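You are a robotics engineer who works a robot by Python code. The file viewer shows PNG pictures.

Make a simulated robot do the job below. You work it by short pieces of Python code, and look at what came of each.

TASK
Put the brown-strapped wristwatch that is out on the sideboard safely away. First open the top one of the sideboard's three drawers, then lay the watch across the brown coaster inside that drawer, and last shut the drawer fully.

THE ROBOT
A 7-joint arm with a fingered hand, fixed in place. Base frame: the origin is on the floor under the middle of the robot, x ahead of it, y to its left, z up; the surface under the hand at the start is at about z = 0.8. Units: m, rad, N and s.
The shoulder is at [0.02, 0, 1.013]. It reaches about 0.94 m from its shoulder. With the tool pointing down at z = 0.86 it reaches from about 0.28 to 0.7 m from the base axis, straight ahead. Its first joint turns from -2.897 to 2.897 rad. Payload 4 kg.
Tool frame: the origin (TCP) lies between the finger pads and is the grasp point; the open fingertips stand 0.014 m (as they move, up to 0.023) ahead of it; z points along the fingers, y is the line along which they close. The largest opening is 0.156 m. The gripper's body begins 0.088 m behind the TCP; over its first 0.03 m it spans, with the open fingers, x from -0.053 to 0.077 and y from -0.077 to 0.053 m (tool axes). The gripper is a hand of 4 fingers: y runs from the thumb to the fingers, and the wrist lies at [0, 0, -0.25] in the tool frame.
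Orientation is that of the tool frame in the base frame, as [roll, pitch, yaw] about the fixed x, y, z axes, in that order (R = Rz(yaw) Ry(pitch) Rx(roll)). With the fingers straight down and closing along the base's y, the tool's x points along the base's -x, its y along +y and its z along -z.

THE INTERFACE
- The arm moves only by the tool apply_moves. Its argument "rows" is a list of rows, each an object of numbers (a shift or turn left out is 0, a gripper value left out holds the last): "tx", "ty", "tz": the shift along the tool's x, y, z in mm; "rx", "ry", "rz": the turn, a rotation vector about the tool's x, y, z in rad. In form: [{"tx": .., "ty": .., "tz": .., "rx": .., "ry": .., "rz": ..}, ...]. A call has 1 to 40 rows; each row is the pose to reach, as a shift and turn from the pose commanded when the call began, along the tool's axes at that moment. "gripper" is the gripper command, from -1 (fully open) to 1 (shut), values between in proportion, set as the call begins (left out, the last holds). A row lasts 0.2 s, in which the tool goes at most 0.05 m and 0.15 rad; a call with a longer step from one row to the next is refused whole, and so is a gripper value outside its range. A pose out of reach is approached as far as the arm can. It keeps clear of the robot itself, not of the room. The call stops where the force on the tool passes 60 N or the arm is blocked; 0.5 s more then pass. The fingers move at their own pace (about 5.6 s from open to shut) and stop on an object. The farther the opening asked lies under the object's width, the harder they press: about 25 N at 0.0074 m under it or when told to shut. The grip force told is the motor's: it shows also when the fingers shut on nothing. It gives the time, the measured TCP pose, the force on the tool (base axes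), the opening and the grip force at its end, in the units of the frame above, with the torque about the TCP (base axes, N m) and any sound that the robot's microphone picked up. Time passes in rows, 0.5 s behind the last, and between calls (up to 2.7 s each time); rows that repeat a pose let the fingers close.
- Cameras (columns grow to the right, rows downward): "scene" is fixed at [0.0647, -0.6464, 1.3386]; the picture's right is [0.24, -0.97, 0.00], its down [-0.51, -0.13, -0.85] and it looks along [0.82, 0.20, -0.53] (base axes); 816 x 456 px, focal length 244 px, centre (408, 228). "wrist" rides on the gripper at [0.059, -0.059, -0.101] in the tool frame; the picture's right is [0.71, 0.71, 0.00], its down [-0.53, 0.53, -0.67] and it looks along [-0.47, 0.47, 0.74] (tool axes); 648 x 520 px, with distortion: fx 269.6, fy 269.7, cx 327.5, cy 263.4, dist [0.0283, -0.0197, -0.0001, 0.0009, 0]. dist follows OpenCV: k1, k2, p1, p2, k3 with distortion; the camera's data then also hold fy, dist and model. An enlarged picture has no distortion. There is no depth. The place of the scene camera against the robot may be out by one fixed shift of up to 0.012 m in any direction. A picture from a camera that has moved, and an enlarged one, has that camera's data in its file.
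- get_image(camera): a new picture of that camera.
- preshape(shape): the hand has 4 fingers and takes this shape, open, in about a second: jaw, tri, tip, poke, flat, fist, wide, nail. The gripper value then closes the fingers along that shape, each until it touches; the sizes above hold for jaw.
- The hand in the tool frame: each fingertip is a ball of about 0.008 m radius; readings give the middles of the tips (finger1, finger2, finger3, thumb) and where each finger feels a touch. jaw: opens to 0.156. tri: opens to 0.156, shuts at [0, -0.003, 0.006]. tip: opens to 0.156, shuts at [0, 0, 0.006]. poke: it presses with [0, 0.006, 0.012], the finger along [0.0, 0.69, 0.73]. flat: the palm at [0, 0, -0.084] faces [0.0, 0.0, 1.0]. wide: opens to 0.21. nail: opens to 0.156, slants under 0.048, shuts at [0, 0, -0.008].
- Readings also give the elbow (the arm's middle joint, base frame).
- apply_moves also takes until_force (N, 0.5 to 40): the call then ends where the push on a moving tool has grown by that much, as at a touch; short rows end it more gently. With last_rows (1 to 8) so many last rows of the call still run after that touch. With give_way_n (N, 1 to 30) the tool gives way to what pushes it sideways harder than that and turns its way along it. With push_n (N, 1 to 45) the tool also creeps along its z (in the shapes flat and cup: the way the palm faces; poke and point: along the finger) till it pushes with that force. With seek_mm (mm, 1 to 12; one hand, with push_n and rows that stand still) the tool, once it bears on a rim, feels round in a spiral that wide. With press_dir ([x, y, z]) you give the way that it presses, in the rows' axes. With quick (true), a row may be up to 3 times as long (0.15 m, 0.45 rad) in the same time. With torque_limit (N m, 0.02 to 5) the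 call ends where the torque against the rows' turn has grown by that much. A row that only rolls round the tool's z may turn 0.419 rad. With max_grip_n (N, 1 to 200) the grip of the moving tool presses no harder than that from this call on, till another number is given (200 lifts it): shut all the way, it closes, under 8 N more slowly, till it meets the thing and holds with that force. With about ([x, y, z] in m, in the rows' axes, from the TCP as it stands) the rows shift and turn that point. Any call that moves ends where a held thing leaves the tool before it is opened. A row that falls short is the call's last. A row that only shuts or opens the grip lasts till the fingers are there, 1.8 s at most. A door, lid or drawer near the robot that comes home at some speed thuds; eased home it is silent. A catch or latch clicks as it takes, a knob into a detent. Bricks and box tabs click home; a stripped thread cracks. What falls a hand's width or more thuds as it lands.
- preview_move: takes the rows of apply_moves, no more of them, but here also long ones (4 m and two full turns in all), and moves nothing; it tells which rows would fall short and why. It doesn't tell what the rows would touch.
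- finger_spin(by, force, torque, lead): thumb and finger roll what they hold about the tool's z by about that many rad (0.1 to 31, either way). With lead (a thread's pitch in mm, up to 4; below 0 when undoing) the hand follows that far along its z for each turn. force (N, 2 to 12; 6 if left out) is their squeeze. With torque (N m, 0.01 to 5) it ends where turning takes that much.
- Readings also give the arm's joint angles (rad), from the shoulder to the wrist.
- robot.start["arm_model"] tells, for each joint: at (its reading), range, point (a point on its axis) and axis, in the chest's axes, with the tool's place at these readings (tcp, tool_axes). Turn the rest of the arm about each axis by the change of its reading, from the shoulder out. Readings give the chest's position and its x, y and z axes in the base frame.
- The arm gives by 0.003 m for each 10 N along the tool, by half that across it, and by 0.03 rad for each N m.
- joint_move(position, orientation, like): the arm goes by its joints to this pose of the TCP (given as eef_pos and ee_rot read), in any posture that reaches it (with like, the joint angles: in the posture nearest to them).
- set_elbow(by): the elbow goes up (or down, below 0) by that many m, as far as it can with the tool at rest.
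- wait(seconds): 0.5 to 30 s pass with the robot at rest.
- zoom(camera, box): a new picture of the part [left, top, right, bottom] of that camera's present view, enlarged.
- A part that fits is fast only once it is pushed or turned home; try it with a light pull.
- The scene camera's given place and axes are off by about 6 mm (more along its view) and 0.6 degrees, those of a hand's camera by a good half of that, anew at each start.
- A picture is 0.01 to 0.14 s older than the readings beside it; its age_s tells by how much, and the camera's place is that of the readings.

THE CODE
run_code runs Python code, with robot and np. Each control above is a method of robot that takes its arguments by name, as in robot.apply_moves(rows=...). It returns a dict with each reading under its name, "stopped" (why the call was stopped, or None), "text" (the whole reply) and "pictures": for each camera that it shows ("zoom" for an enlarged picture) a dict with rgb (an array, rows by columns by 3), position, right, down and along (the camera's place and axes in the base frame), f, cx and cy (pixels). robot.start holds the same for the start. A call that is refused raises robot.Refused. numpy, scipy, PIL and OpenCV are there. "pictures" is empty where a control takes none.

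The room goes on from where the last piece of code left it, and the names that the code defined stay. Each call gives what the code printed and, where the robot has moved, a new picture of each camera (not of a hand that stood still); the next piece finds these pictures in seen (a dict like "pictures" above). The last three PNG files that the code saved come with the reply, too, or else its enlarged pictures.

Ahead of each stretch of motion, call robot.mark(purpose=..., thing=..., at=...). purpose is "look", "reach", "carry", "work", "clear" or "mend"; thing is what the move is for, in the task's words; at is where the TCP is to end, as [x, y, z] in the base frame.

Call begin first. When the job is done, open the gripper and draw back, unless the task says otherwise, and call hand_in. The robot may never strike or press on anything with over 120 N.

Request:
begin()

```text
The code runs in /workdir/runs/start0.
clock: 0.0
eef_pos: [0.3787, 0.3467, 1.0776]
ee_rot: [3.14, 0.0, 3.14]
wrist_force: [0.2, 0.4, -0.9]
moment: [-0.01, -0.03, -0.01]
gripper_width: 0.1561
gripper_force: 0.1
shape: jaw
fingertips: [[0.0858, 0.0005, 0.0057], [-0.0002, 0.0866, 0.0062], [-0.0868, -0.0003, 0.0059], [0.0006, -0.0858, 0.0058]]
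joint angles: [1.503, -0.759, 1.616, 1.328, -2.374, -1.716, 1.84]
elbow: [0.0424, 0.2289, 1.2484]
chest position: [0.0004, 0.0005, 1.0136]
chest axes: [[1.0, 0.0, 0.0], [0.0, 1.0, 0.0], [0.0, 0.0, 1.0]]
at 0 s; pictures: scene, wrist
```

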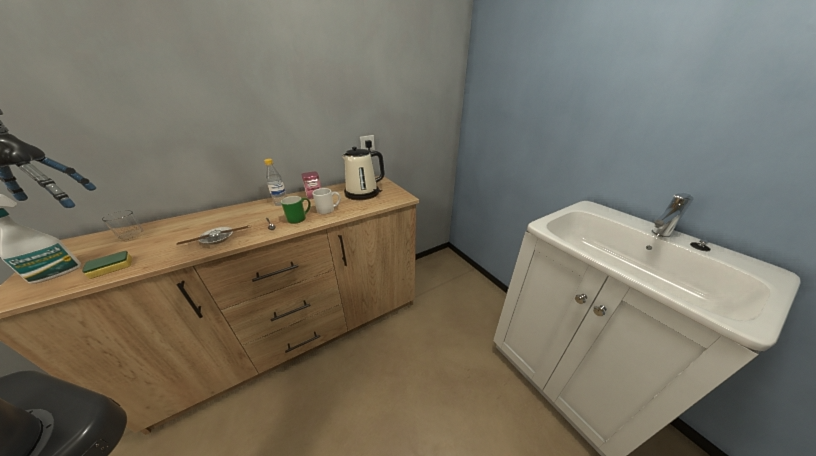

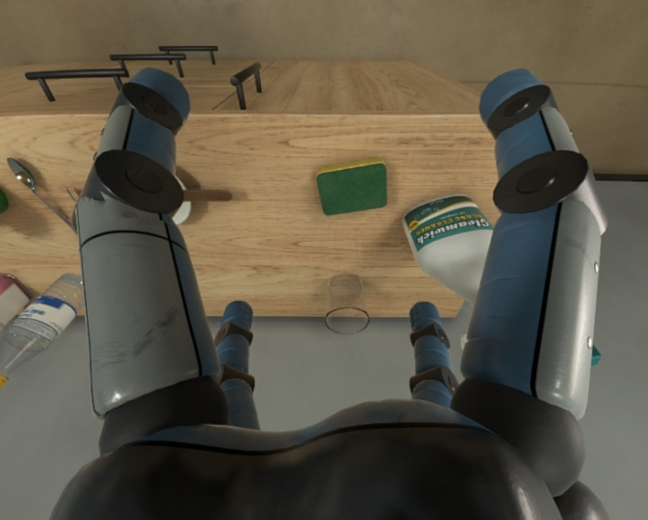

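```python
s=robot.start
for k,v in s.items():
    if k=='pictures':
        for c,p in v.items():
            print(c,{kk:(vv if kk!='rgb' else vv.shape) for kk,vv in p.items()})
    else: print(k,v)
z=robot.zoom(camera='scene',box=[150,190,330,290])
z2=robot.zoom(camera='scene',box=[170,220,390,380])
print({kk:(vv if kk!='rgb' else vv.shape) for kk,vv in z['pictures']['zoom'].items()})
```

```text
stopped None
text clock: 0.0
eef_pos: [0.3787, 0.3467, 1.0776]
ee_rot: [3.14, 0.0, 3.14]
wrist_force: [0.2, 0.4, -0.9]
moment: [-0.01, -0.03, -0.01]
gripper_width: 0.1561
gripper_force: 0.1
shape: jaw
fingertips: [[0.0858, 0.0005, 0.0057], [-0.0002, 0.0866, 0.0062], [-0.0868, -0.0003, 0.0059], [0.0006, -0.0858, 0.0058]]
joint angles: [1.503, -0.759, 1.616, 1.328, -2.374, -1.716, 1.84]
elbow: [0.0424, 0.2289, 1.2484]
chest position: [0.0004, 0.0005, 1.0136]
chest axes: [[1.0, 0.0, 0.0], [0.0, 1.0, 0.0], [0.0, 0.0, 1.0]]
clock 0.0
eef_pos [0.3787, 0.3467, 1.0776]
ee_rot [3.14, 0.0, 3.14]
wrist_force [0.2, 0.4, -0.9]
moment [-0.01, -0.03, -0.01]
gripper_width 0.1561
gripper_force 0.1
shape jaw
fingertips [[0.0858, 0.0005, 0.0057], [-0.0002, 0.0866, 0.0062], [-0.0868, -0.0003, 0.0059], [0.0006, -0.0858, 0.0058]]
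joint angles [1.503, -0.759, 1.616, 1.328, -2.374, -1.716, 1.84]
elbow [0.0424, 0.2289, 1.2484]
chest position [0.0004, 0.0005, 1.0136]
chest axes [[1.0, 0.0, 0.0], [0.0, 1.0, 0.0], [0.0, 0.0, 1.0]]
scene {'position': array([ 0.0647, -0.6464,  1.3386]), 'right': array([ 0.2384, -0.9712,  0.    ]), 'down': array([-0.5138, -0.1261, -0.8486]), 'along': array([ 0.8241,  0.2023, -0.529 ]), 'f': 244.5, 'cx': 408.0, 'cy': 228.0, 'age_s': 0.043, 'rgb': (456, 816, 3)}
wrist {'position': array([0.3193, 0.2863, 1.1774]), 'right': array([-0.7076,  0.7066, -0.0008]), 'down': array([0.5249, 0.5264, 0.6689]), 'along': array([ 0.4731,  0.4729, -0.7434]), 'f': 269.6, 'cx': 327.5, 'cy': 263.4, 'fy': 269.7, 'dist': array([ 0.0283, -0.0197, -0.0001,  0.0009,  0.    ]), 'model': 'radial', 'age_s': 0.041, 'rgb': (520, 648, 3)}
arm_model {'at': [1.50238, -0.75904, 1.61548, 1.32767, -2.3733, -1.71531, 1.83905], 'range': [[-2.86234, 2.86234], [-1.46608, 2.05949], [-2.56563, 2.56563], [0.03491, 2.56563], [-2.86234, 2.86234], [-2.00713, 0.95993], [-3.00197, 3.00197]], 'point': [[0.02, 0.0, -0.1647], [0.02, 0.0, 0.0], [0.0154, 0.0671, 0.0709], [0.0417, 0.2274, 0.2351], [0.1423, 0.2819, 0.2786], [0.3786, 0.3471, 0.3144], [0.3787, 0.3471, 0.2444]], 'axis': [[0.0, 0.0, -1.0], [0.9977, 0.0684, 0.0], [-0.0471, 0.6866, 0.7255], [-0.0941, 0.7201, -0.6875], [0.9539, 0.2629, 0.1448], [0.2657, -0.964, -0.0002], [0.0008, 0.0004, -1.0]], 'slides': [False, False, False, False, False, False, False], 'tcp': [0.3788, 0.3472, 0.0641], 'tool_axes': [[-1.0, -0.0007, -0.0008], [-0.0007, 1.0, 0.0004], [0.0008, 0.0004, -1.0]]}
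{'position': array([ 0.0647, -0.6464,  1.3386]), 'right': array([ 0.2384, -0.9712,  0.    ]), 'down': array([-0.5138, -0.1261, -0.8486]), 'along': array([ 0.8241,  0.2023, -0.529 ]), 'f': 1108.4, 'cx': 1169.6, 'cy': 173.6, 'age_s': 0.043, 'rgb': (456, 816, 3)}
at 0 s; pictures: 002_zoom.png, 003_zoom.png
```

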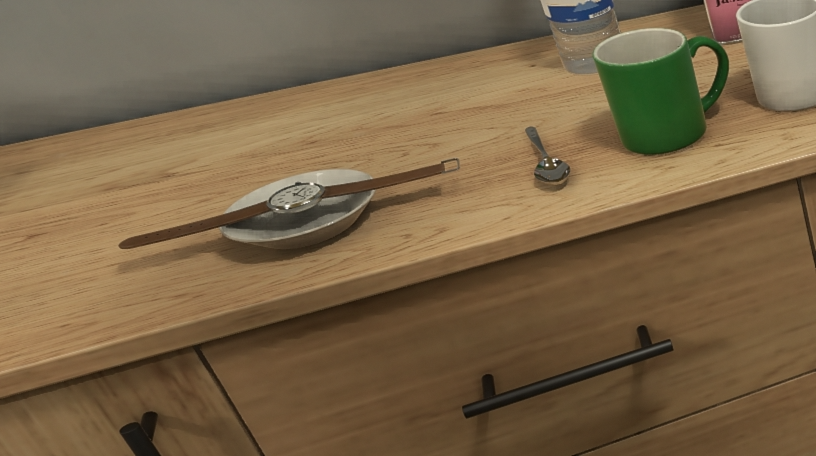

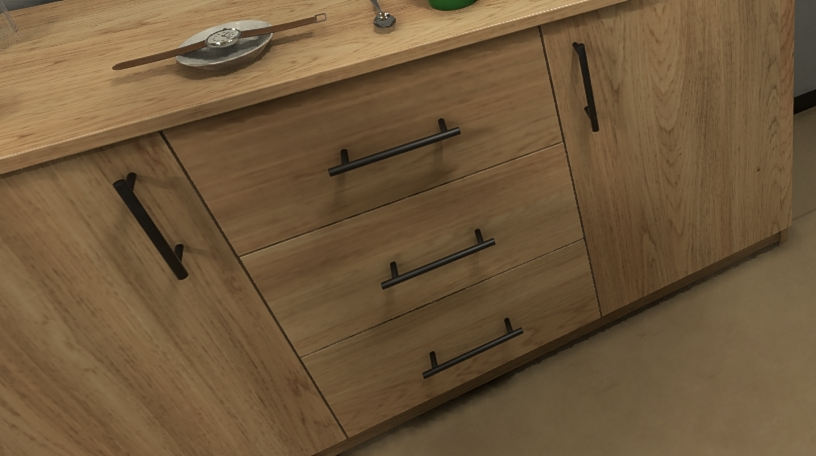

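```python
import cv2
from PIL import Image
from scipy.spatial.transform import Rotation as Rot
def ray(p,u,v):
    if 'dist' in p and p.get('dist') is not None:
        K=np.array([[p['f'],0,p['cx']],[0,p.get('fy',p['f']),p['cy']],[0,0,1]])
        x,y=cv2.undistortPoints(np.array([[[u,v]]],float),K,np.array(p['dist'],float))[0,0]
    else:
        x=(u-p['cx'])/p['f'];y=(v-p['cy'])/p['f']
    d=np.array(p['right'])*x+np.array(p['down'])*y+np.array(p['along'])
    return np.array(p['position'],float),d/np.linalg.norm(d)
def tri(*rays):
    A=np.zeros((3,3));b=np.zeros(3)
    for o,d in rays:
        M=np.eye(3)-np.outer(d,d);A+=M;b+=M@o
    x=np.linalg.solve(A,b)
    return x,[float(np.linalg.norm(np.cross(x-o,d))) for o,d in rays]
def onz(p,u,v,z):
    o,d=ray(p,u,v);return o+d*(z-o[2])/d[2]
def proj(p,X):
    X=np.array(X,float)-p['position'];c=np.array([X@p['right'],X@p['down'],X@p['along']])
    x,y=c[0]/c[2],c[1]/c[2]
    if p.get('dist') is not None:
        k1,k2,p1,p2,k3=p['dist'];r2=x*x+y*y;s=1+k1*r2+k2*r2*r2+k3*r2**3
        x,y=x*s+2*p1*x*y+p2*(r2+2*x*x),y*s+p1*(r2+2*y*y)+2*p2*x*y
    return np.array([x*p['f']+p['cx'],y*p.get('fy',p['f'])+p['cy']])
np.set_printoptions(precision=4,suppress=True)
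S0=s['pictures']['scene'];W0=s['pictures']['wrist']
ZA=z['pictures']['zoom'];ZB=z2['pictures']['zoom']
ZW1=robot.zoom(camera='wrist',box=[0,20,280,245])['pictures']['zoom']
ZW2=robot.zoom(camera='wrist',box=[150,140,270,236])['pictures']['zoom']
ZC=robot.zoom(camera='scene',box=[165,208,265,264])['pictures']['zoom']
for p in (ZW1,ZW2,ZC):print({kk:(vv if kk!='rgb' else vv.shape) for kk,vv in p.items()})
```

```text
{'position': array([0.3193, 0.2863, 1.1774]), 'right': array([-0.7076,  0.7066, -0.0008]), 'down': array([0.5249, 0.5264, 0.6689]), 'along': array([ 0.4731,  0.4729, -0.7434]), 'f': 576.9, 'cx': 749.0, 'cy': 557.0, 'age_s': 0.041, 'rgb': (520, 648, 3)}
{'position': array([0.3193, 0.2863, 1.1774]), 'right': array([-0.7076,  0.7066, -0.0008]), 'down': array([0.5249, 0.5264, 0.6689]), 'along': array([ 0.4731,  0.4729, -0.7434]), 'f': 1466.7, 'cx': 959.1, 'cy': 667.2, 'age_s': 0.041, 'rgb': (520, 648, 3)}
{'position': array([ 0.0647, -0.6464,  1.3386]), 'right': array([ 0.2384, -0.9712,  0.    ]), 'down': array([-0.5138, -0.1261, -0.8486]), 'along': array([ 0.8241,  0.2023, -0.529 ]), 'f': 1990.9, 'cx': 1979.6, 'cy': 162.9, 'age_s': 0.043, 'rgb': (456, 816, 3)}
at 0 s; pictures: 004_zoom.png, 005_zoom.png, 006_zoom.png
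```

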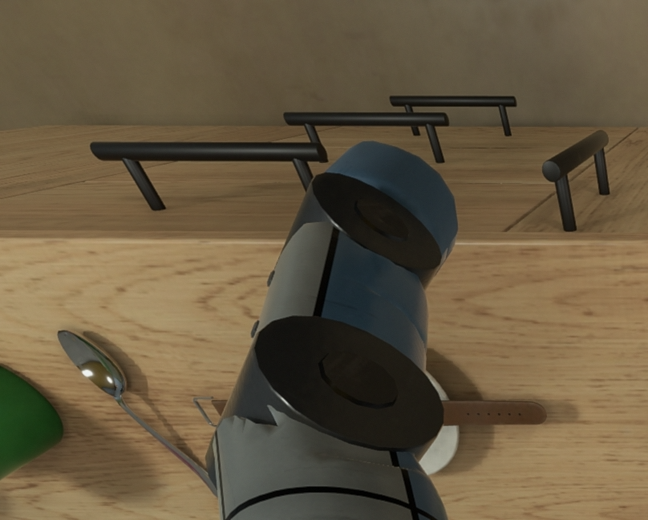

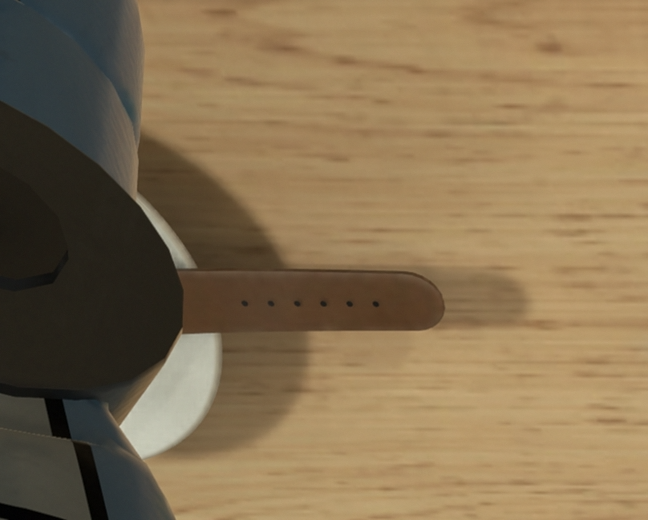

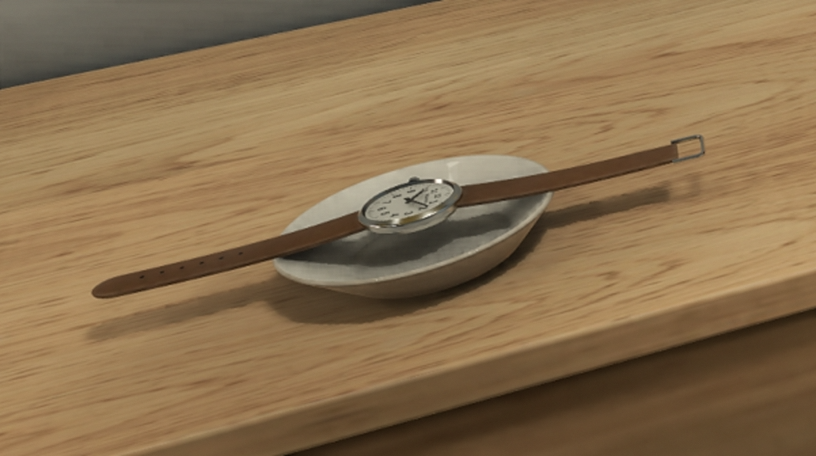

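```python
pts={
'h1L':(ray(ZA,465,412),ray(ZW1,323,152)),
'h1R':(ray(ZA,671,345),ray(ZW1,95,151)),
'h1postR_base':(ray(ZA,642,329),ray(ZW1,158,207)),
'h2L':(ray(ZB,382,286),ray(ZW1,446,119)),
'h2R':(ray(ZB,494,241),ray(ZW1,286,118)),
'h3L':(ray(ZB,424,375),ray(ZW1,515,101)),
'h3R':(ray(ZB,522,330),ray(ZW1,391,101)),
'doorh_top':(ray(ZB,119,184),ray(ZW1,551,171)),
'doorh_bot':(ray(ZB,183,277),ray(ZW1,601,137)),
'strap_tip':(ray(ZC,92,293),ray(ZW2,445,302)),
'buckle':(ray(ZC,704,153),ray(ZW1,194,398)),
'spoon':(ray(ZA,552,186),ray(ZW1,60,331)),
}
P={}
for k,v in pts.items():
    x,e=tri(*v);P[k]=x;print(k,x,np.round(e,4))
print('bar dir',P['h1R']-P['h1L'],np.linalg.norm(P['h1R']-P['h1L']))
for zz in (0.79,0.8,0.81):
    print(zz,'edge wrist',onz(W0,5,115,zz),onz(W0,475,114.5,zz),'scene',onz(ZA,0,375,zz),onz(ZA,815,156,zz))
    print('back',onz(W0,260,316,zz),onz(W0,405,316,zz),onz(ZA,0,146,zz),onz(ZA,540,41,zz))
```

```text
h1L [0.5928 0.1062 0.661 ] [0.0058 0.0058]
h1R [ 0.7112 -0.0134  0.6614] [0.0053 0.0053]
h1postR_base [0.7234 0.0268 0.6607] [0.0067 0.0067]
h2L [0.5931 0.1056 0.4245] [0.005 0.005]
h2R [ 0.7112 -0.0132  0.4245] [0.0054 0.0054]
h3L [0.5942 0.1056 0.1857] [0.0057 0.0057]
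h3R [ 0.7125 -0.013   0.1855] [0.005 0.005]
doorh_top [0.4554 0.2412 0.7444] [0.0034 0.0034]
doorh_bot [0.4555 0.2408 0.578 ] [0.0034 0.0034]
strap_tip [0.5509 0.322  0.8289] [0.0046 0.0046]
buckle [0.7109 0.1508 0.8268] [0.0068 0.0068]
spoon [0.7286 0.0749 0.8126] [0.0035 0.0035]
bar dir [ 0.1184 -0.1195  0.0004] 0.16820506149720568
0.79 edge wrist [0.6805 0.0503 0.79  ] [0.2508 0.4845 0.79  ] scene [0.4495 0.3206 0.79  ] [ 0.8692 -0.0983  0.79  ]
back [0.7946 0.5383 0.79  ] [0.5545 0.7772 0.79  ] [0.697  0.6825 0.79  ] [1.0274 0.3406 0.79  ]
0.8 edge wrist [0.6711 0.0564 0.8   ] [0.2526 0.4794 0.8   ] scene [0.4425 0.3029 0.8   ] [ 0.8545 -0.1083  0.8   ]
back [0.7823 0.5318 0.8   ] [0.5484 0.7645 0.8   ] [0.6854 0.6583 0.8   ] [1.0098 0.3226 0.8   ]
0.81 edge wrist [0.6618 0.0625 0.81  ] [0.2543 0.4743 0.81  ] scene [0.4354 0.2853 0.81  ] [ 0.8399 -0.1183  0.81  ]
back [0.7701 0.5253 0.81  ] [0.5423 0.7518 0.81  ] [0.6739 0.6341 0.81  ] [0.9923 0.3046 0.81  ]
at 0 s; pictures: none, as the robot has not moved
```

```python
ZH=robot.zoom(camera='scene',box=[0,110,180,215])['pictures']['zoom']
ZBa=robot.zoom(camera='scene',box=[0,300,280,456])['pictures']['zoom']
ZD=robot.zoom(camera='scene',box=[225,245,325,301])['pictures']['zoom']
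A=np.array([1,1,0])/2**.5;B=np.array([1,-1,0])/2**.5;Z=np.array([0,0,1.])
def abz(x):x=np.array(x);return np.array([x@A,x@B,x[2]])
def xyz(a,b,z):return a*A+b*B+z*Z
for k,v in P.items():print(k,abz(v))
def ona(p,u,v,a):
    o,d=ray(p,u,v);return o+d*(a-o@A)/(d@A)
for n,(u,v) in dict(TL=(162,132),BL=(240,257),TR=(539,27),BR=(563,142)).items():print(n,abz(ona(ZB,u,v,0.531)))
```

```text
h1L [0.4943 0.3441 0.661 ]
h1R [0.4934 0.5123 0.6614]
h1postR_base [0.5305 0.4926 0.6607]
h2L [0.494  0.3447 0.4245]
h2R [0.4936 0.5122 0.4245]
h3L [0.4949 0.3455 0.1857]
h3R [0.4947 0.513  0.1855]
doorh_top [0.4926 0.1515 0.7444]
doorh_bot [0.4924 0.1518 0.578 ]
strap_tip [0.6172 0.1619 0.8289]
buckle [0.6094 0.396  0.8268]
spoon [0.5682 0.4622 0.8126]
TL [0.531  0.2029 0.7761]
BL [0.531  0.2051 0.5475]
TR [0.531  0.6615 0.7774]
BR [0.531  0.6613 0.5488]
at 0 s; pictures: 007_zoom.png, 008_zoom.png, 009_zoom.png
```

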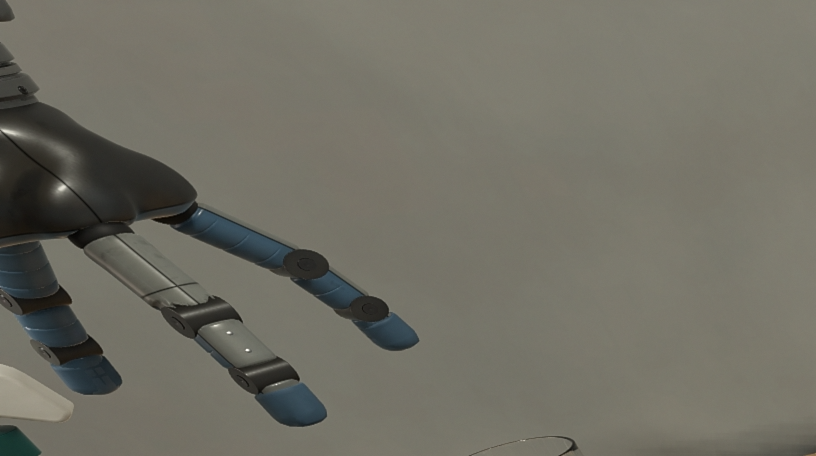

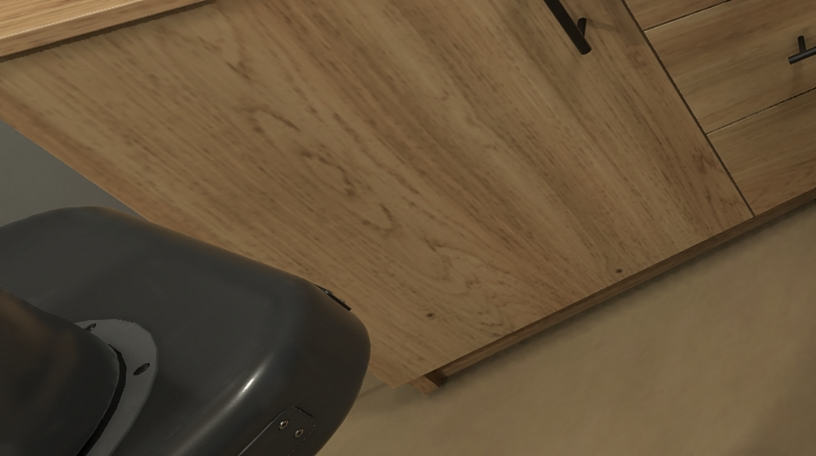

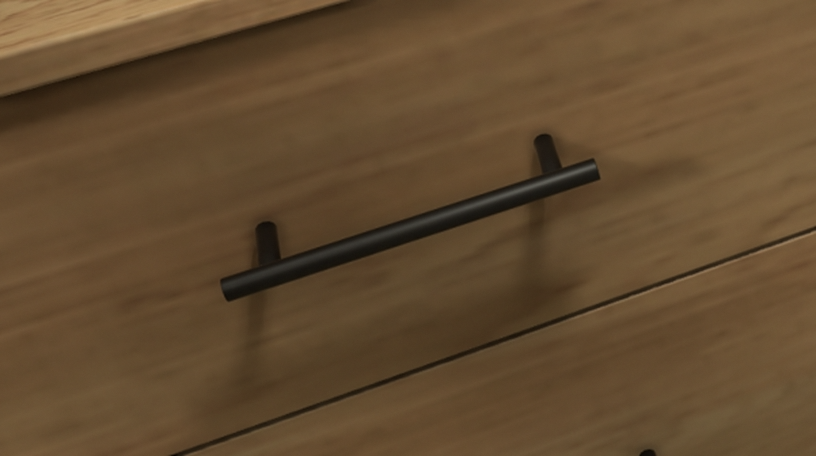

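```python
am=s['arm_model'];q0=np.array(am['at']);QR=np.array(am['range']);CH=np.array([0,0,1.0135])
def fk(q,allp=False):
    R=np.eye(3);t=np.zeros(3);ps=[];ax=[]
    for i in range(7):
        p=np.array(am['point'][i]);a=np.array(am['axis'][i]);a=a/np.linalg.norm(a)
        ps.append(R@p+t+CH);ax.append(R@a)
        Ri=Rot.from_rotvec(a*(q[i]-q0[i])).as_matrix()
        t=t+R@(p-Ri@p);R=R@Ri
    pos=R@np.array(am['tcp'])+t+CH;Rt=R@np.array(am['tool_axes']).T
    return (pos,Rt,np.array(ps),np.array(ax)) if allp else (pos,Rt)
def ik(pos,Rt,q,it=60,cen=0.05):
    q=q.copy();mid=QR.mean(1);w=(QR[:,1]-QR[:,0])/2
    for k in range(it):
        p,R,ps,ax=fk(q,True)
        e=np.r_[pos-p,0.3*Rot.from_matrix(Rt@R.T).as_rotvec()]
        J=np.vstack([np.cross(ax,p-ps).T,0.3*ax.T])
        Ji=J.T@np.linalg.inv(J@J.T+1e-5*np.eye(6))
        dq=Ji@e+(np.eye(7)-Ji@J)@(-cen*((q-mid)/w)**5)*(k<10)
        q=np.clip(q+np.clip(dq,-.2,.2),QR[:,0],QR[:,1])
        if k>10 and np.linalg.norm(e)<1e-5:break
    return q,np.linalg.norm(e)
R0=np.diag([-1.,1,-1])
def ori(tilt,roll=0,yaw=0):
    # tilt: degrees of the fingers from straight down toward +A
    return Rot.from_rotvec(Z*np.radians(yaw)).as_matrix()@Rot.from_rotvec(B*np.radians(tilt)).as_matrix()@R0@Rot.from_rotvec([0,0,np.radians(roll)]).as_matrix()
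print(ori(90)[:,2])
from scipy.spatial.transform import Slerp
def sim(wps,q,show=True):
    p,R=fk(q)
    for (p1,R1) in wps:
        sl=Slerp([0,1],Rot.from_matrix([R,R1]));mx=0
        for t in np.linspace(0,1,15)[1:]:
            q,e=ik(p+(p1-p)*t,sl(t).as_matrix(),q);mx=max(mx,e)
        p,R=p1,R1
        ps=fk(q,True)[2]
        if show:print(abz(p1),np.round(q,2),round(mx,4),'elbow',np.round(abz(ps[3]),2),'wr',np.round(abz(ps[5]),2))
    return q
for tilt in (45,60,75,90):
    print(tilt)
    R=ori(tilt)
    sim([(xyz(0.40,0.428,0.72),R),(xyz(0.494,0.428,0.661),R),(xyz(0.33,0.428,0.661),R),(xyz(0.19,0.428,0.661),R)],q0)
```

```text
[ 0.7071  0.7071 -0.    ]
45
[0.4   0.428 0.72 ] [ 2.63 -1.27  2.11  1.84 -1.04 -1.41  0.1 ] 0.0 elbow [0.31 0.13 1.09] wr [0.22 0.43 0.9 ]
[0.494 0.428 0.661] [ 2.59 -1.44  2.17  1.57 -0.91 -1.25  0.26] 0.0 elbow [0.32 0.12 1.04] wr [0.32 0.43 0.84]
[0.33  0.428 0.661] [ 2.75 -1.4   2.16  1.87 -0.96 -1.51 -0.07] 0.0 elbow [0.3  0.17 1.05] wr [0.15 0.43 0.84]
[0.19  0.428 0.661] [ 2.86 -1.47  2.07  1.96 -1.03 -1.78 -0.29] 0.0664 elbow [0.28 0.2  1.03] wr [0.06 0.43 0.85]
60
[0.4   0.428 0.72 ] [ 2.73 -1.35  2.2   1.84 -0.82 -1.62 -0.04] 0.0 elbow [0.3  0.16 1.06] wr [0.18 0.43 0.85]
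[0.494 0.428 0.661] [ 2.7  -1.47  2.3   1.57 -0.69 -1.41  0.04] 0.0 elbow [0.31 0.15 1.02] wr [0.28 0.43 0.79]
[0.33  0.428 0.661] [ 2.86 -1.47  2.26  1.82 -0.8  -1.72 -0.19] 0.0148 elbow [0.29 0.2  1.02] wr [0.12 0.43 0.79]
[0.19  0.428 0.661] [ 2.86 -1.47  2.16  1.92 -0.92 -2.01 -0.38] 0.1568 elbow [0.28 0.2  1.03] wr [0.08 0.42 0.82]
75
[0.4   0.428 0.72 ] [ 2.84 -1.45  2.3   1.78 -0.63 -1.83 -0.13] 0.0 elbow [0.29 0.19 1.03] wr [0.16 0.43 0.78]
[0.494 0.428 0.661] [ 2.86 -1.47  2.5   1.5  -0.62 -1.54 -0.16] 0.0264 elbow [0.29 0.19 1.02] wr [0.27 0.43 0.74]
[0.33  0.428 0.661] [ 2.86 -1.47  2.35  1.75 -0.66 -1.95 -0.26] 0.1158 elbow [0.29 0.2  1.02] wr [0.16 0.42 0.76]
[0.19  0.428 0.661] [ 2.86 -1.47  2.32  1.85 -0.91 -2.01 -0.53] 0.2164 elbow [0.29 0.2  1.02] wr [0.13 0.41 0.77]
90
[0.4   0.428 0.72 ] [ 2.86 -1.47  2.41  1.66 -0.48 -2.01 -0.18] 0.077 elbow [0.29 0.19 1.02] wr [0.2  0.42 0.75]
[0.494 0.428 0.661] [ 2.86 -1.47  2.57  1.38 -0.47 -1.76 -0.23] 0.1406 elbow [0.29 0.19 1.02] wr [0.32 0.42 0.73]
[0.33  0.428 0.661] [ 2.86 -1.47  2.48  1.65 -0.59 -2.01 -0.34] 0.1806 elbow [0.29 0.19 1.02] wr [0.22 0.41 0.73]
[0.19  0.428 0.661] [ 2.86 -1.47  2.48  1.77 -0.96 -2.01 -0.71] 0.2988 elbow [0.29 0.19 1.02] wr [0.18 0.39 0.73]
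at 0 s; pictures: none, as the robot has not moved
```

```python
cmd_p=np.array(s['eef_pos']);cmd_R=np.array(am['tool_axes']).T.copy()
cmd_R=Rot.from_matrix(cmd_R).as_matrix()
def row(p,R,p0=None,R0_=None):
    p0=cmd_p if p0 is None else p0;R0_=cmd_R if R0_ is None else R0_
    t=R0_.T@(np.array(p)-p0)*1000;r=Rot.from_matrix(R0_.T@R).as_rotvec()
    return dict(tx=float(t[0]),ty=float(t[1]),tz=float(t[2]),rx=float(r[0]),ry=float(r[1]),rz=float(r[2]))
def ori2(tilt,lean):
    R=ori(tilt);n=R@np.array([-1,1,0])/2**.5
    R2=Rot.from_rotvec(n*np.radians(lean)).as_matrix()@R
    if lean and R2[:,2]@B*lean<0:R2=Rot.from_rotvec(-n*np.radians(lean)).as_matrix()@R
    return R2
for tilt,lean,b in ((45,0,0.428),(35,0,0.42),(40,10,0.42),(45,15,0.42),(40,20,0.42),(55,20,0.42)):
    R=ori2(tilt,lean)
    wps=[(xyz(0.40,0.25,0.95),ori2(tilt/2,lean/2)),(xyz(0.42,b,0.735),R),(xyz(0.494,b,0.661),R)]+[(xyz(a,b,0.661),R) for a in (0.30,0.27,0.24,0.21,0.18)]
    print('---',tilt,lean,b)
    sim(wps,q0)
    print(robot.preview_move(rows=[row(*w) for w in wps])['text'])
```

```text
--- 45 0 0.428
[0.4  0.25 0.95] [ 1.67 -0.73  1.42  2.1  -1.98 -1.22  0.87] 0.0 elbow [ 0.2  -0.09  1.26] wr [0.3  0.25 1.18]
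[0.42  0.428 0.735] [ 2.59 -1.26  2.07  1.82 -1.04 -1.4   0.17] 0.0 elbow [0.31 0.12 1.09] wr [0.24 0.43 0.91]
[0.494 0.428 0.661] [ 2.59 -1.44  2.17  1.57 -0.91 -1.25  0.26] 0.0 elbow [0.32 0.12 1.04] wr [0.32 0.43 0.84]
[0.3   0.428 0.661] [ 2.8  -1.41  2.16  1.9  -0.99 -1.56 -0.13] 0.0 elbow [0.29 0.18 1.05] wr [0.12 0.43 0.84]
[0.27  0.428 0.661] [ 2.85 -1.41  2.16  1.93 -1.02 -1.59 -0.19] 0.0 elbow [0.28 0.2  1.05] wr [0.09 0.43 0.84]
[0.24  0.428 0.661] [ 2.86 -1.47  2.11  1.94 -1.   -1.68 -0.21] 0.0075 elbow [0.28 0.2  1.03] wr [0.07 0.43 0.84]
[0.21  0.428 0.661] [ 2.86 -1.47  2.09  1.96 -1.02 -1.74 -0.26] 0.0427 elbow [0.28 0.2  1.03] wr [0.06 0.43 0.85]
[0.18  0.428 0.661] [ 2.86 -1.47  2.07  1.97 -1.04 -1.8  -0.31] 0.0784 elbow [0.28 0.2  1.03] wr [0.06 0.43 0.85]
would fall short: row 7, 8 (row 7: joint 1, 2 at its end (1 is at the shoulder); short by 0.032 m and 0.0 rad; another posture of the arm reaches the last pose)
fingertips at the last pose, as now bent (base frame): [[0.36, -0.159, 0.614], [0.42, -0.099, 0.7], [0.506, -0.185, 0.7], [0.446, -0.245, 0.614]]
--- 35 0 0.42
[0.4  0.25 0.95] [ 1.7  -0.78  1.44  2.03 -2.03 -1.28  0.94] 0.0 elbow [ 0.22 -0.09  1.25] wr [0.32 0.25 1.19]
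[0.42  0.42  0.735] [ 2.52 -1.23  2.03  1.8  -1.22 -1.29  0.3 ] 0.0 elbow [0.32 0.1  1.11] wr [0.28 0.42 0.94]
[0.494 0.42  0.661] [ 2.54 -1.4   2.13  1.54 -1.11 -1.15  0.42] 0.0 elbow [0.33 0.1  1.05] wr [0.35 0.42 0.87]
[0.3   0.42  0.661] [ 2.7  -1.36  2.11  1.93 -1.11 -1.41 -0.03] 0.0 elbow [0.31 0.15 1.06] wr [0.16 0.42 0.87]
[0.27  0.42  0.661] [ 2.75 -1.35  2.11  1.96 -1.13 -1.44 -0.1 ] 0.0 elbow [0.3  0.17 1.06] wr [0.13 0.42 0.87]
[0.24  0.42  0.661] [ 2.8  -1.36  2.11  1.99 -1.15 -1.48 -0.16] 0.0 elbow [0.29 0.18 1.06] wr [0.1  0.42 0.87]
[0.21  0.42  0.661] [ 2.86 -1.37  2.1   2.01 -1.17 -1.51 -0.22] 0.0 elbow [0.28 0.2  1.06] wr [0.07 0.42 0.87]
[0.18  0.42  0.661] [ 2.86 -1.47  2.03  2.02 -1.13 -1.63 -0.24] 0.0043 elbow [0.28 0.2  1.03] wr [0.04 0.42 0.87]
every row is in reach
fingertips at the last pose, as now bent (base frame): [[0.349, -0.159, 0.621], [0.419, -0.089, 0.691], [0.505, -0.175, 0.691], [0.435, -0.245, 0.621]]
--- 40 10 0.42
[0.4  0.25 0.95] [ 1.6  -0.79  1.38  2.11 -2.   -1.17  0.93] 0.0 elbow [ 0.2  -0.11  1.25] wr [0.31 0.23 1.18]
[0.42  0.42  0.735] [ 2.43 -1.21  2.06  1.96 -0.98 -1.18  0.16] 0.0 elbow [0.32 0.07 1.11] wr [0.26 0.38 0.92]
[0.494 0.42  0.661] [ 2.44 -1.38  2.17  1.7  -0.85 -1.03  0.24] 0.0 elbow [0.33 0.07 1.05] wr [0.34 0.38 0.85]
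[0.3   0.42  0.661] [ 2.64 -1.36  2.16  2.07 -0.85 -1.38 -0.16] 0.0 elbow [0.32 0.13 1.06] wr [0.14 0.38 0.85]
[0.27  0.42  0.661] [ 2.7  -1.36  2.16  2.1  -0.87 -1.43 -0.22] 0.0 elbow [0.31 0.15 1.06] wr [0.11 0.38 0.85]
[0.24  0.42  0.661] [ 2.76 -1.37  2.15  2.12 -0.89 -1.48 -0.28] 0.0 elbow [0.3  0.17 1.06] wr [0.08 0.38 0.85]
[0.21  0.42  0.661] [ 2.83 -1.38  2.15  2.14 -0.92 -1.53 -0.34] 0.0 elbow [0.29 0.19 1.06] wr [0.05 0.38 0.85]
[0.18  0.42  0.661] [ 2.86 -1.45  2.1   2.14 -0.92 -1.62 -0.36] 0.0 elbow [0.28 0.2  1.04] wr [0.02 0.38 0.85]
every row is in reach
fingertips at the last pose, as now bent (base frame): [[0.357, -0.153, 0.609], [0.423, -0.087, 0.687], [0.498, -0.181, 0.703], [0.432, -0.247, 0.625]]
--- 45 15 0.42
[0.4  0.25 0.95] [ 1.54 -0.78  1.34  2.16 -1.96 -1.1   0.91] 0.0 elbow [ 0.19 -0.12  1.25] wr [0.31 0.22 1.18]
[0.42  0.42  0.735] [ 2.4  -1.22  2.09  2.03 -0.79 -1.18  0.06] 0.0 elbow [0.32 0.06 1.11] wr [0.25 0.36 0.91]
[0.494 0.42  0.661] [ 2.41 -1.39  2.2   1.77 -0.65 -1.02  0.12] 0.0 elbow [0.34 0.06 1.05] wr [0.32 0.36 0.83]
[0.3   0.42  0.661] [ 2.63 -1.38  2.2   2.12 -0.67 -1.43 -0.22] 0.0 elbow [0.32 0.13 1.05] wr [0.13 0.36 0.83]
[0.27  0.42  0.661] [ 2.7  -1.39  2.2   2.15 -0.7  -1.49 -0.28] 0.0 elbow [0.31 0.15 1.05] wr [0.1  0.36 0.83]
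[0.24  0.42  0.661] [ 2.77 -1.4   2.2   2.17 -0.73 -1.54 -0.34] 0.0 elbow [0.3  0.17 1.05] wr [0.07 0.36 0.83]
[0.21  0.42  0.661] [ 2.84 -1.41  2.19  2.18 -0.77 -1.59 -0.39] 0.0 elbow [0.29 0.19 1.05] wr [0.04 0.36 0.83]
[0.18  0.42  0.661] [ 2.86 -1.47  2.15  2.18 -0.77 -1.69 -0.4 ] 0.0111 elbow [0.28 0.2  1.03] wr [0.02 0.36 0.83]
would fall short: row 8 (row 8: joint 1, 2 at its end (1 is at the shoulder); short by 0.007 m and 0.0 rad; another posture of the arm reaches the last pose)
fingertips at the last pose, as now bent (base frame): [[0.364, -0.148, 0.603], [0.425, -0.088, 0.689], [0.493, -0.186, 0.711], [0.432, -0.247, 0.625]]
--- 40 20 0.42
[0.4  0.25 0.95] [ 1.52 -0.83  1.34  2.15 -1.99 -1.09  0.96] 0.0 elbow [ 0.2  -0.14  1.24] wr [0.32 0.21 1.18]
[0.42  0.42  0.735] [ 2.31 -1.2   2.07  2.06 -0.79 -1.02  0.08] 0.0 elbow [0.32 0.03 1.12] wr [0.27 0.33 0.92]
[0.494 0.42  0.661] [ 2.34 -1.37  2.2   1.79 -0.66 -0.86  0.14] 0.0 elbow [0.34 0.04 1.06] wr [0.34 0.33 0.84]
[0.3   0.42  0.661] [ 2.54 -1.35  2.2   2.18 -0.61 -1.29 -0.23] 0.0 elbow [0.33 0.1  1.06] wr [0.15 0.33 0.84]
[0.27  0.42  0.661] [ 2.6  -1.36  2.2   2.21 -0.63 -1.35 -0.29] 0.0 elbow [0.32 0.12 1.06] wr [0.12 0.33 0.84]
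[0.24  0.42  0.661] [ 2.67 -1.37  2.19  2.23 -0.66 -1.41 -0.34] 0.0 elbow [0.31 0.14 1.06] wr [0.09 0.33 0.84]
[0.21  0.42  0.661] [ 2.74 -1.38  2.19  2.25 -0.68 -1.47 -0.4 ] 0.0 elbow [0.3  0.16 1.05] wr [0.06 0.33 0.84]
[0.18  0.42  0.661] [ 2.82 -1.39  2.18  2.26 -0.72 -1.53 -0.45] 0.0 elbow [0.29 0.19 1.05] wr [0.03 0.33 0.84]
every row is in reach
fingertips at the last pose, as now bent (base frame): [[0.365, -0.151, 0.601], [0.43, -0.085, 0.68], [0.492, -0.185, 0.711], [0.426, -0.251, 0.633]]
--- 55 20 0.42
[0.4  0.25 0.95] [ 1.46 -0.74  1.3   2.25 -1.89 -0.99  0.85] 0.0 elbow [ 0.18 -0.13  1.26] wr [0.29 0.21 1.17]
[0.42  0.42  0.735] [ 2.41 -1.27  2.16  2.1  -0.5  -1.28 -0.05] 0.0 elbow [0.33 0.06 1.09] wr [0.23 0.33 0.87]
[0.494 0.42  0.661] [ 2.41 -1.43  2.27  1.83 -0.34 -1.11 -0.03] 0.0 elbow [0.34 0.06 1.03] wr [0.3  0.33 0.8 ]
[0.3   0.42  0.661] [ 2.67 -1.45  2.28  2.14 -0.44 -1.58 -0.27] 0.0 elbow [0.32 0.14 1.03] wr [0.11 0.33 0.8 ]
[0.27  0.42  0.661] [ 2.75 -1.45  2.29  2.16 -0.48 -1.64 -0.32] 0.0 elbow [0.31 0.16 1.03] wr [0.08 0.33 0.8 ]
[0.24  0.42  0.661] [ 2.82 -1.46  2.28  2.17 -0.53 -1.7  -0.37] 0.0 elbow [0.29 0.19 1.02] wr [0.05 0.33 0.8 ]
[0.21  0.42  0.661] [ 2.86 -1.47  2.27  2.18 -0.57 -1.77 -0.41] 0.0243 elbow [0.29 0.2  1.02] wr [0.03 0.34 0.8 ]
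[0.18  0.42  0.661] [ 2.86 -1.47  2.24  2.19 -0.59 -1.85 -0.43] 0.0685 elbow [0.29 0.2  1.02] wr [0.03 0.34 0.81]
every row is in reach
fingertips at the last pose, as now bent (base frame): [[0.376, -0.14, 0.596], [0.425, -0.09, 0.695], [0.482, -0.195, 0.719], [0.433, -0.245, 0.62]]
at 0 s; pictures: scene, wrist
```

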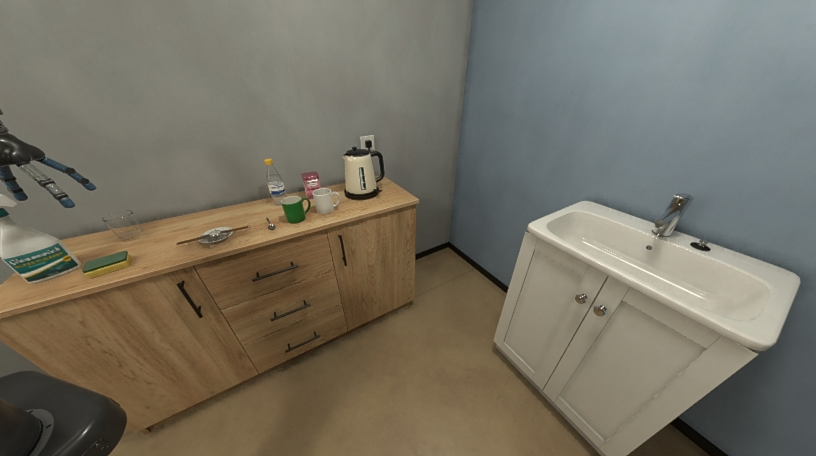

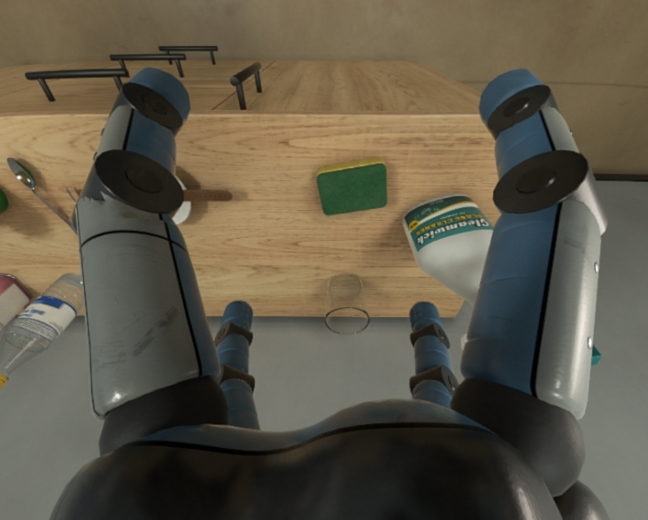

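```python
def bez(ctrl,n=400):
    c=np.array(ctrl,float);t=np.linspace(0,1,n)[:,None,None];pts=np.repeat(c[None],n,0)
    while pts.shape[1]>1:pts=pts[:,:-1]*(1-t)+pts[:,1:]*t
    return pts[:,0]
def prof(n,ramp=0.3):
    t=(np.arange(n)+0.5)/n;v=np.minimum(1,np.minimum(t,1-t)/ramp);v=np.sin(v*np.pi/2);return np.cumsum(v)/v.sum()
def plan(ctrl,R1,n,rspan=(0,1),pts=None):
    pts=bez([cmd_p]+list(ctrl)) if pts is None else pts
    L=np.r_[0,np.cumsum(np.linalg.norm(np.diff(pts,axis=0),axis=1))]
    sl=Slerp([0,1],Rot.from_matrix([cmd_R,R1]));out=[]
    for u in prof(n):
        p=np.array([np.interp(u*L[-1],L,pts[:,i]) for i in range(3)])
        out.append((p,sl(float(np.clip((u-rspan[0])/(rspan[1]-rspan[0]),0,1))).as_matrix()))
    return out
def gv(w):return float(np.clip(1-2*w/0.156,-1,1))
def go(poses,**kw):
    global cmd_p,cmd_R,last
    r=robot.apply_moves(rows=[row(*w) for w in poses],**kw);last=r
    if r['stopped'] is None:cmd_p,cmd_R=poses[-1][0].copy(),poses[-1][1].copy()
    else:
        cmd_p=np.array(r['eef_pos']);cmd_R=Rot.from_matrix(fk(np.array(r['joint angles']))[1]).as_matrix()
    print(r['text']);print('abz',abz(r['eef_pos']),'cmd',abz(cmd_p),'F',abz(r['wrist_force']))
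    return r
RH=ori2(40,4)
HB=xyz(0.494,0.422,0.661)
pre=HB-0.07*RH[:,2]
poses=plan([xyz(0.42,0.22,1.03),pre-0.12*RH[:,2]],RH,20,rspan=(0,0.9))
for p,R in poses:print(abz(p))
pv=robot.preview_move(rows=[row(*w) for w in poses+[(HB,RH),(HB-0.15*A,RH),(HB-0.28*A,RH)]])['text'];print(pv)
if pv.startswith('every row'):
    robot.mark(purpose='reach',thing='handle of the top drawer',at=[float(x) for x in HB])
    r=go(poses,gripper=gv(0.048))
```

```text
[0.5112 0.0263 1.0767]
[0.5062 0.0371 1.0739]
[0.4983 0.0543 1.0688]
[0.4884 0.0764 1.0613]
[0.4773 0.1019 1.0512]
[0.4659 0.1289 1.0389]
[0.455  0.1556 1.025 ]
[0.4448 0.1818 1.0097]
[0.4351 0.2075 0.9931]
[0.426  0.2325 0.9754]
[0.4174 0.257  0.9566]
[0.4094 0.2809 0.9368]
[0.4019 0.3041 0.9161]
[0.3949 0.3269 0.8946]
[0.3884 0.3488 0.8726]
[0.3828 0.3688 0.8515]
[0.3782 0.3856 0.833 ]
[0.3749 0.3982 0.8185]
[0.3728 0.4061 0.8093]
[0.3722 0.4087 0.8062]
every row is in reach
fingertips at the last pose, as now bent (base frame): [[0.379, -0.132, 0.614], [0.445, -0.066, 0.692], [0.527, -0.156, 0.698], [0.461, -0.222, 0.62]]
clock: 5.2
eef_pos: [0.5541, -0.0236, 0.805]
ee_rot: [2.643, 0.518, 2.983]
wrist_force: [-0.1, 0.3, 0.0]
moment: [-0.01, 0.01, 0.0]
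gripper_width: 0.0473
gripper_force: 0.1
shape: jaw
fingertips: [[0.0313, 0.0002, 0.0063], [-0.0001, 0.0321, 0.0067], [-0.0328, 0.0, 0.006], [0.0003, -0.0319, 0.0066]]
joint angles: [2.503, -0.946, 2.009, 2.039, -1.306, -1.241, 0.14]
elbow: [0.2583, 0.1349, 1.1915]
joints allow a turn about the tool's z of: [2.793, -3.316]
chest position: [0.0004, 0.0005, 1.0136]
chest axes: [[1.0, 0.0, 0.0], [0.0, 1.0, 0.0], [0.0, 0.0, 1.0]]
abz [0.3751 0.4085 0.805 ] cmd [0.3722 0.4087 0.8062] F [ 0.1414 -0.2828  0.    ]
at 5 s; pictures: scene, wrist
```

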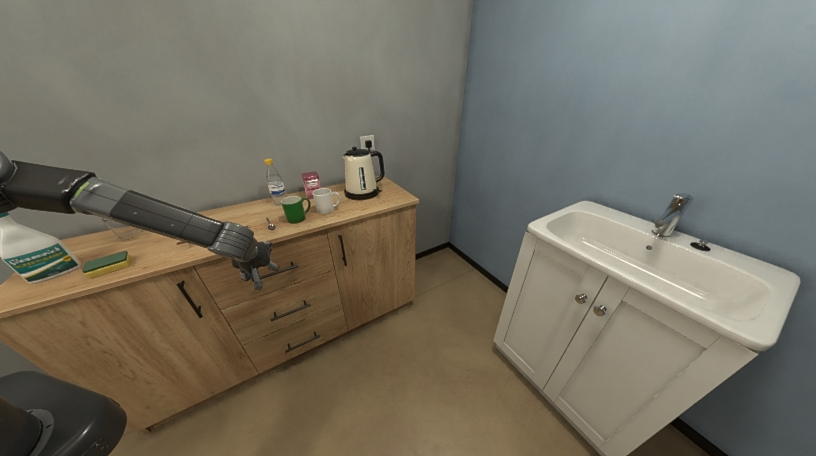

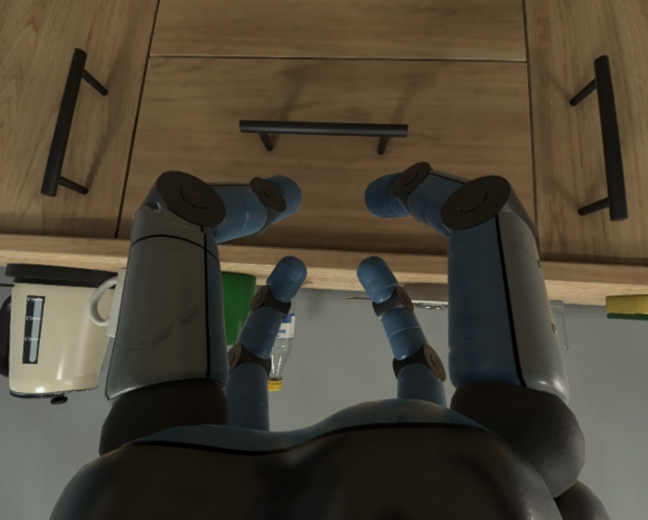

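```python
W1=seen['wrist'];print({k:v for k,v in W1.items() if k!='rgb'})
ZW3=robot.zoom(camera='wrist',box=[220,70,430,238])['pictures']['zoom']
ZS3=robot.zoom(camera='scene',box=[180,215,320,295])['pictures']['zoom']
# finger joints in tool frame
WT=dict(position=np.array([0.059,-0.059,-0.101]),right=np.array([0.7071,0.7071,0]),down=np.array([-0.5256,0.5256,-0.669]),along=np.array([-0.473,0.473,0.7434]),f=269.6,fy=269.7,cx=327.5,cy=263.4,dist=W1['dist'])
def onplane(p,u,v,n,c=0):
    o,d=ray(p,u,v);n=np.array(n,float);return o+d*(c-o@n)/(d@n)
for n,(u,v) in dict(tip=(290,273),dip=(270,303),pip=(249,362)).items():print('f3',n,onplane(WT,u,v,[0,1,0]))
for n,(u,v) in dict(tip=(374,273),dip=(393,303),pip=(419,362)).items():print('f2',n,onplane(WT,u,v,[1,0,0]))
for n,(u,v) in dict(dip=(268,194),pip=(191,198)).items():print('th',n,onplane(WT,u,v,[1,0,0],0.009))
for t in last['fingertips']:print(proj(WT,t))
```

```text
{'position': array([ 0.4567, -0.111 ,  0.8292]), 'right': array([-0.6754,  0.7352, -0.0573]), 'down': array([0.0646, 0.1365, 0.9885]), 'along': array([ 0.7347,  0.6639, -0.1397]), 'f': 269.6, 'cx': 327.5, 'cy': 263.4, 'fy': 269.7, 'dist': array([ 0.0283, -0.0197, -0.0001,  0.0009,  0.    ]), 'model': 'radial', 'age_s': 0.026}
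f3 tip [-0.0295 -0.      0.0069]
f3 dip [-0.0445  0.     -0.0057]
f3 pip [-0.0527  0.     -0.0368]
f2 tip [0.     0.0389 0.0138]
f2 dip [ 0.      0.0534 -0.0004]
f2 pip [ 0.      0.0661 -0.0316]
th dip [ 0.009  -0.0405 -0.0083]
th pip [ 0.009  -0.0597 -0.0366]
[377.3262 204.993 ]
[367.9142 275.7151]
[286.0437 277.1297]
[277.4613 203.1371]
at 5 s; pictures: 020_zoom.png, 021_zoom.png
```

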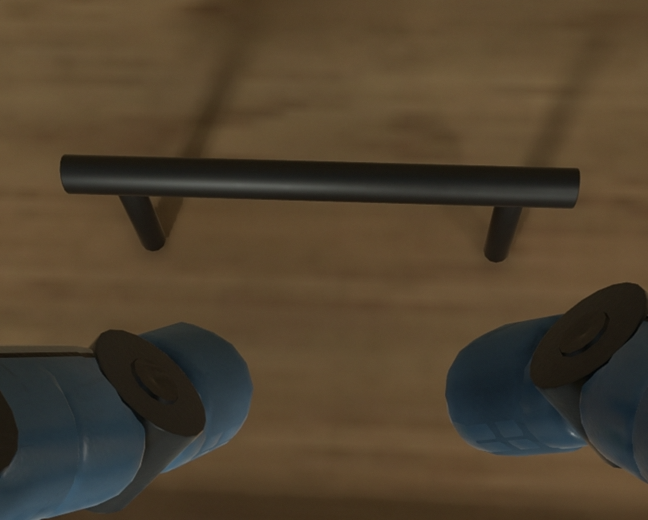

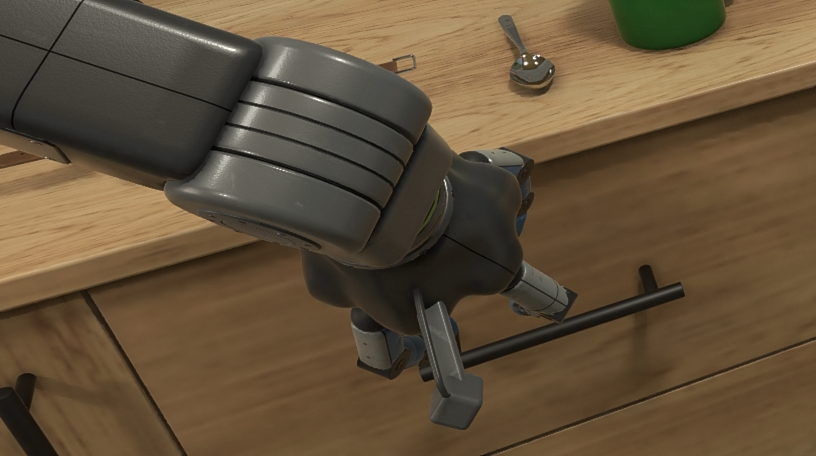

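```python
from scipy.optimize import least_squares
obs={
'h1L':[('s',ZD,225,290),('w',ZW1,323,152),('w',ZW3,577,188)],
'h1R':[('s',ZD,596,169),('w',ZW1,95,151),('w',ZW3,64,174)],
'postR':[('s',ZD,543,141),('w',ZW1,158,207),('w',ZW3,153,240)],
'postL':[('s',ZD,265,229),('w',ZW3,496,252)],
'h2L':[('s',ZB,382,286),('w',ZW1,446,119)],
'h2R':[('s',ZB,494,241),('w',ZW1,286,118)],
'h3L':[('s',ZB,424,375),('w',ZW1,515,101)],
'h3R':[('s',ZB,522,330),('w',ZW1,391,101)],
'doorh_top':[('s',ZB,119,184),('w',ZW1,551,171),('w',W1,619,219)],
'doorh_bot':[('s',ZB,183,277),('w',ZW1,601,137),('w',W1,601,60)],
'doorR_top':[('s',ZB,581,45),('w',W1,48,194)],
'doorR_bot':[('s',ZB,595,130),('w',W1,81,51)],
'dBL':[('s',ZB,240,257),('w',W1,527,62)],
'dBR':[('s',ZB,563,142),('w',W1,149,56)],
'strap_tip':[('s',ZC,92,293),('w',ZW2,445,302)],
'buckle':[('s',ZC,704,153),('w',ZW1,194,398)],
}
CAL={'s':np.zeros(6),'w':np.zeros(6)}
def cal(p,c):
    c=CAL[c] if isinstance(c,str) else c
    Rc=np.array([p['right'],p['down'],p['along']]).T;q=dict(p)
    q['position']=np.array(p['position'])+Rc@c[:3];R2=Rc@Rot.from_rotvec(c[3:]).as_matrix()
    q['right'],q['down'],q['along']=R2.T;return q
def ba(show=True):
    names=list(obs);x0=np.r_[np.zeros(12),np.concatenate([tri(*[ray(p,u,v) for c,p,u,v in obs[n]])[0] for n in names])]
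    def f(x):
        C={'s':x[:6],'w':x[6:12]};r=list(x[:3]/0.008)+list(x[3:6]/0.008)+list(x[6:9]/0.003)+list(x[9:12]/0.005)
        for i,n in enumerate(names):
            X=x[12+3*i:15+3*i]
            for c,p,u,v in obs[n]:
                r+=list((proj(cal(p,C[c]),X)-[u,v])/p['f']/(0.0015 if c=='s' else 0.004))
        return np.array(r)
    o=least_squares(f,x0);cov=np.linalg.inv(o.jac.T@o.jac)
    CAL['s']=o.x[:6];CAL['w']=o.x[6:12];print(CAL,o.cost,len(o.fun)-len(o.x))
    for i,n in enumerate(names):
        P[n]=o.x[12+3*i:15+3*i]
        if show:print(n,abz(P[n]),np.sqrt(np.diag(cov)[12+3*i:15+3*i]))
ba()
```

```text
{'s': array([-0.0047,  0.0063,  0.005 , -0.0026, -0.0008,  0.0008]), 'w': array([-0.0005,  0.0015, -0.003 , -0.0002,  0.0015, -0.0042])} 3.4796812362013627 26
h1L [0.4926 0.3435 0.6589] [0.0032 0.0031 0.0023]
h1R [0.4919 0.5112 0.6601] [0.0036 0.003  0.0022]
postR [0.5293 0.491  0.6598] [0.0036 0.0031 0.0023]
postL [0.5288 0.3635 0.6604] [0.0122 0.0158 0.0125]
h2L [0.4924 0.3439 0.423 ] [0.004  0.0035 0.004 ]
h2R [0.492  0.5105 0.424 ] [0.0043 0.0034 0.004 ]
h3L [0.4933 0.3447 0.1854] [0.0048 0.004  0.0062]
h3R [0.4929 0.5108 0.1856] [0.0052 0.0039 0.0063]
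doorh_top [0.4914 0.1514 0.7403] [0.003  0.003  0.0025]
doorh_bot [0.4913 0.1514 0.5741] [0.0033 0.0033 0.0028]
doorR_top [0.4945 0.7048 0.7399] [0.0045 0.0029 0.0026]
doorR_bot [0.4925 0.7025 0.5735] [0.0051 0.0029 0.0037]
dBL [0.527  0.2015 0.5445] [0.0037 0.0062 0.0054]
dBR [0.5322 0.6557 0.5404] [0.0056 0.003  0.0045]
strap_tip [0.6179 0.1614 0.8242] [0.0032 0.0031 0.0031]
buckle [0.6085 0.395  0.8247] [0.0033 0.0032 0.0024]
at 5 s; pictures: none, as the robot has not moved
```

```python
RcT=np.array([WT['right'],WT['down'],WT['along']]).T
def tool_of(p):
    Rc=np.array([p['right'],p['down'],p['along']]).T;R=Rot.from_matrix(Rc@RcT.T).as_matrix()
    return np.array(p['position'])-R@WT['position'],R
for p in (W0,W1):
    tp,tR=tool_of(p);print(abz(tp),Rot.from_matrix(tR@(cmd_R if p is W1 else R0).T).as_rotvec())
off=np.array(last['eef_pos'])-cmd_p;print('off',abz(off))
HB=xyz(0.4920,0.422,0.6592)
robot.mark(purpose='reach',thing='handle of the top drawer',at=[float(x) for x in HB])
r=go(plan([HB-0.7*off],RH,10))
ZW4=robot.zoom(camera='wrist',box=[180,130,480,370])['pictures']['zoom']
ZS4=robot.zoom(camera='scene',box=[225,240,325,296])['pictures']['zoom']
```

```text
[0.5117 0.0234 1.0764] [-0.0006 -0.0005  0.0007]
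[0.3731 0.4083 0.8054] [-0.004  -0.0014  0.0024]
off [ 0.003  -0.0003 -0.0012]
clock: 7.7
eef_pos: [0.6441, 0.0484, 0.6594]
ee_rot: [2.647, 0.516, 2.985]
wrist_force: [0.3, 0.2, -0.7]
moment: [0.04, 0.01, 0.0]
gripper_width: 0.0473
gripper_force: 0.0
shape: jaw
fingertips: [[0.0313, 0.0002, 0.0063], [-0.0001, 0.0321, 0.0067], [-0.0328, 0.0, 0.006], [0.0003, -0.0319, 0.0066]]
joint angles: [2.597, -1.292, 2.29, 1.637, -1.037, -1.037, 0.209]
elbow: [0.3086, 0.1421, 1.0793]
joints allow a turn about the tool's z of: [2.793, -3.316]
chest position: [0.0004, 0.0005, 1.0136]
chest axes: [[1.0, 0.0, 0.0], [0.0, 1.0, 0.0], [0.0, 0.0, 1.0]]
abz [0.4897 0.4212 0.6594] cmd [0.4899 0.4222 0.66  ] F [ 0.3536  0.0707 -0.7   ]
at 8 s; pictures: scene, wrist, 023_zoom.png, 024_zoom.png
```

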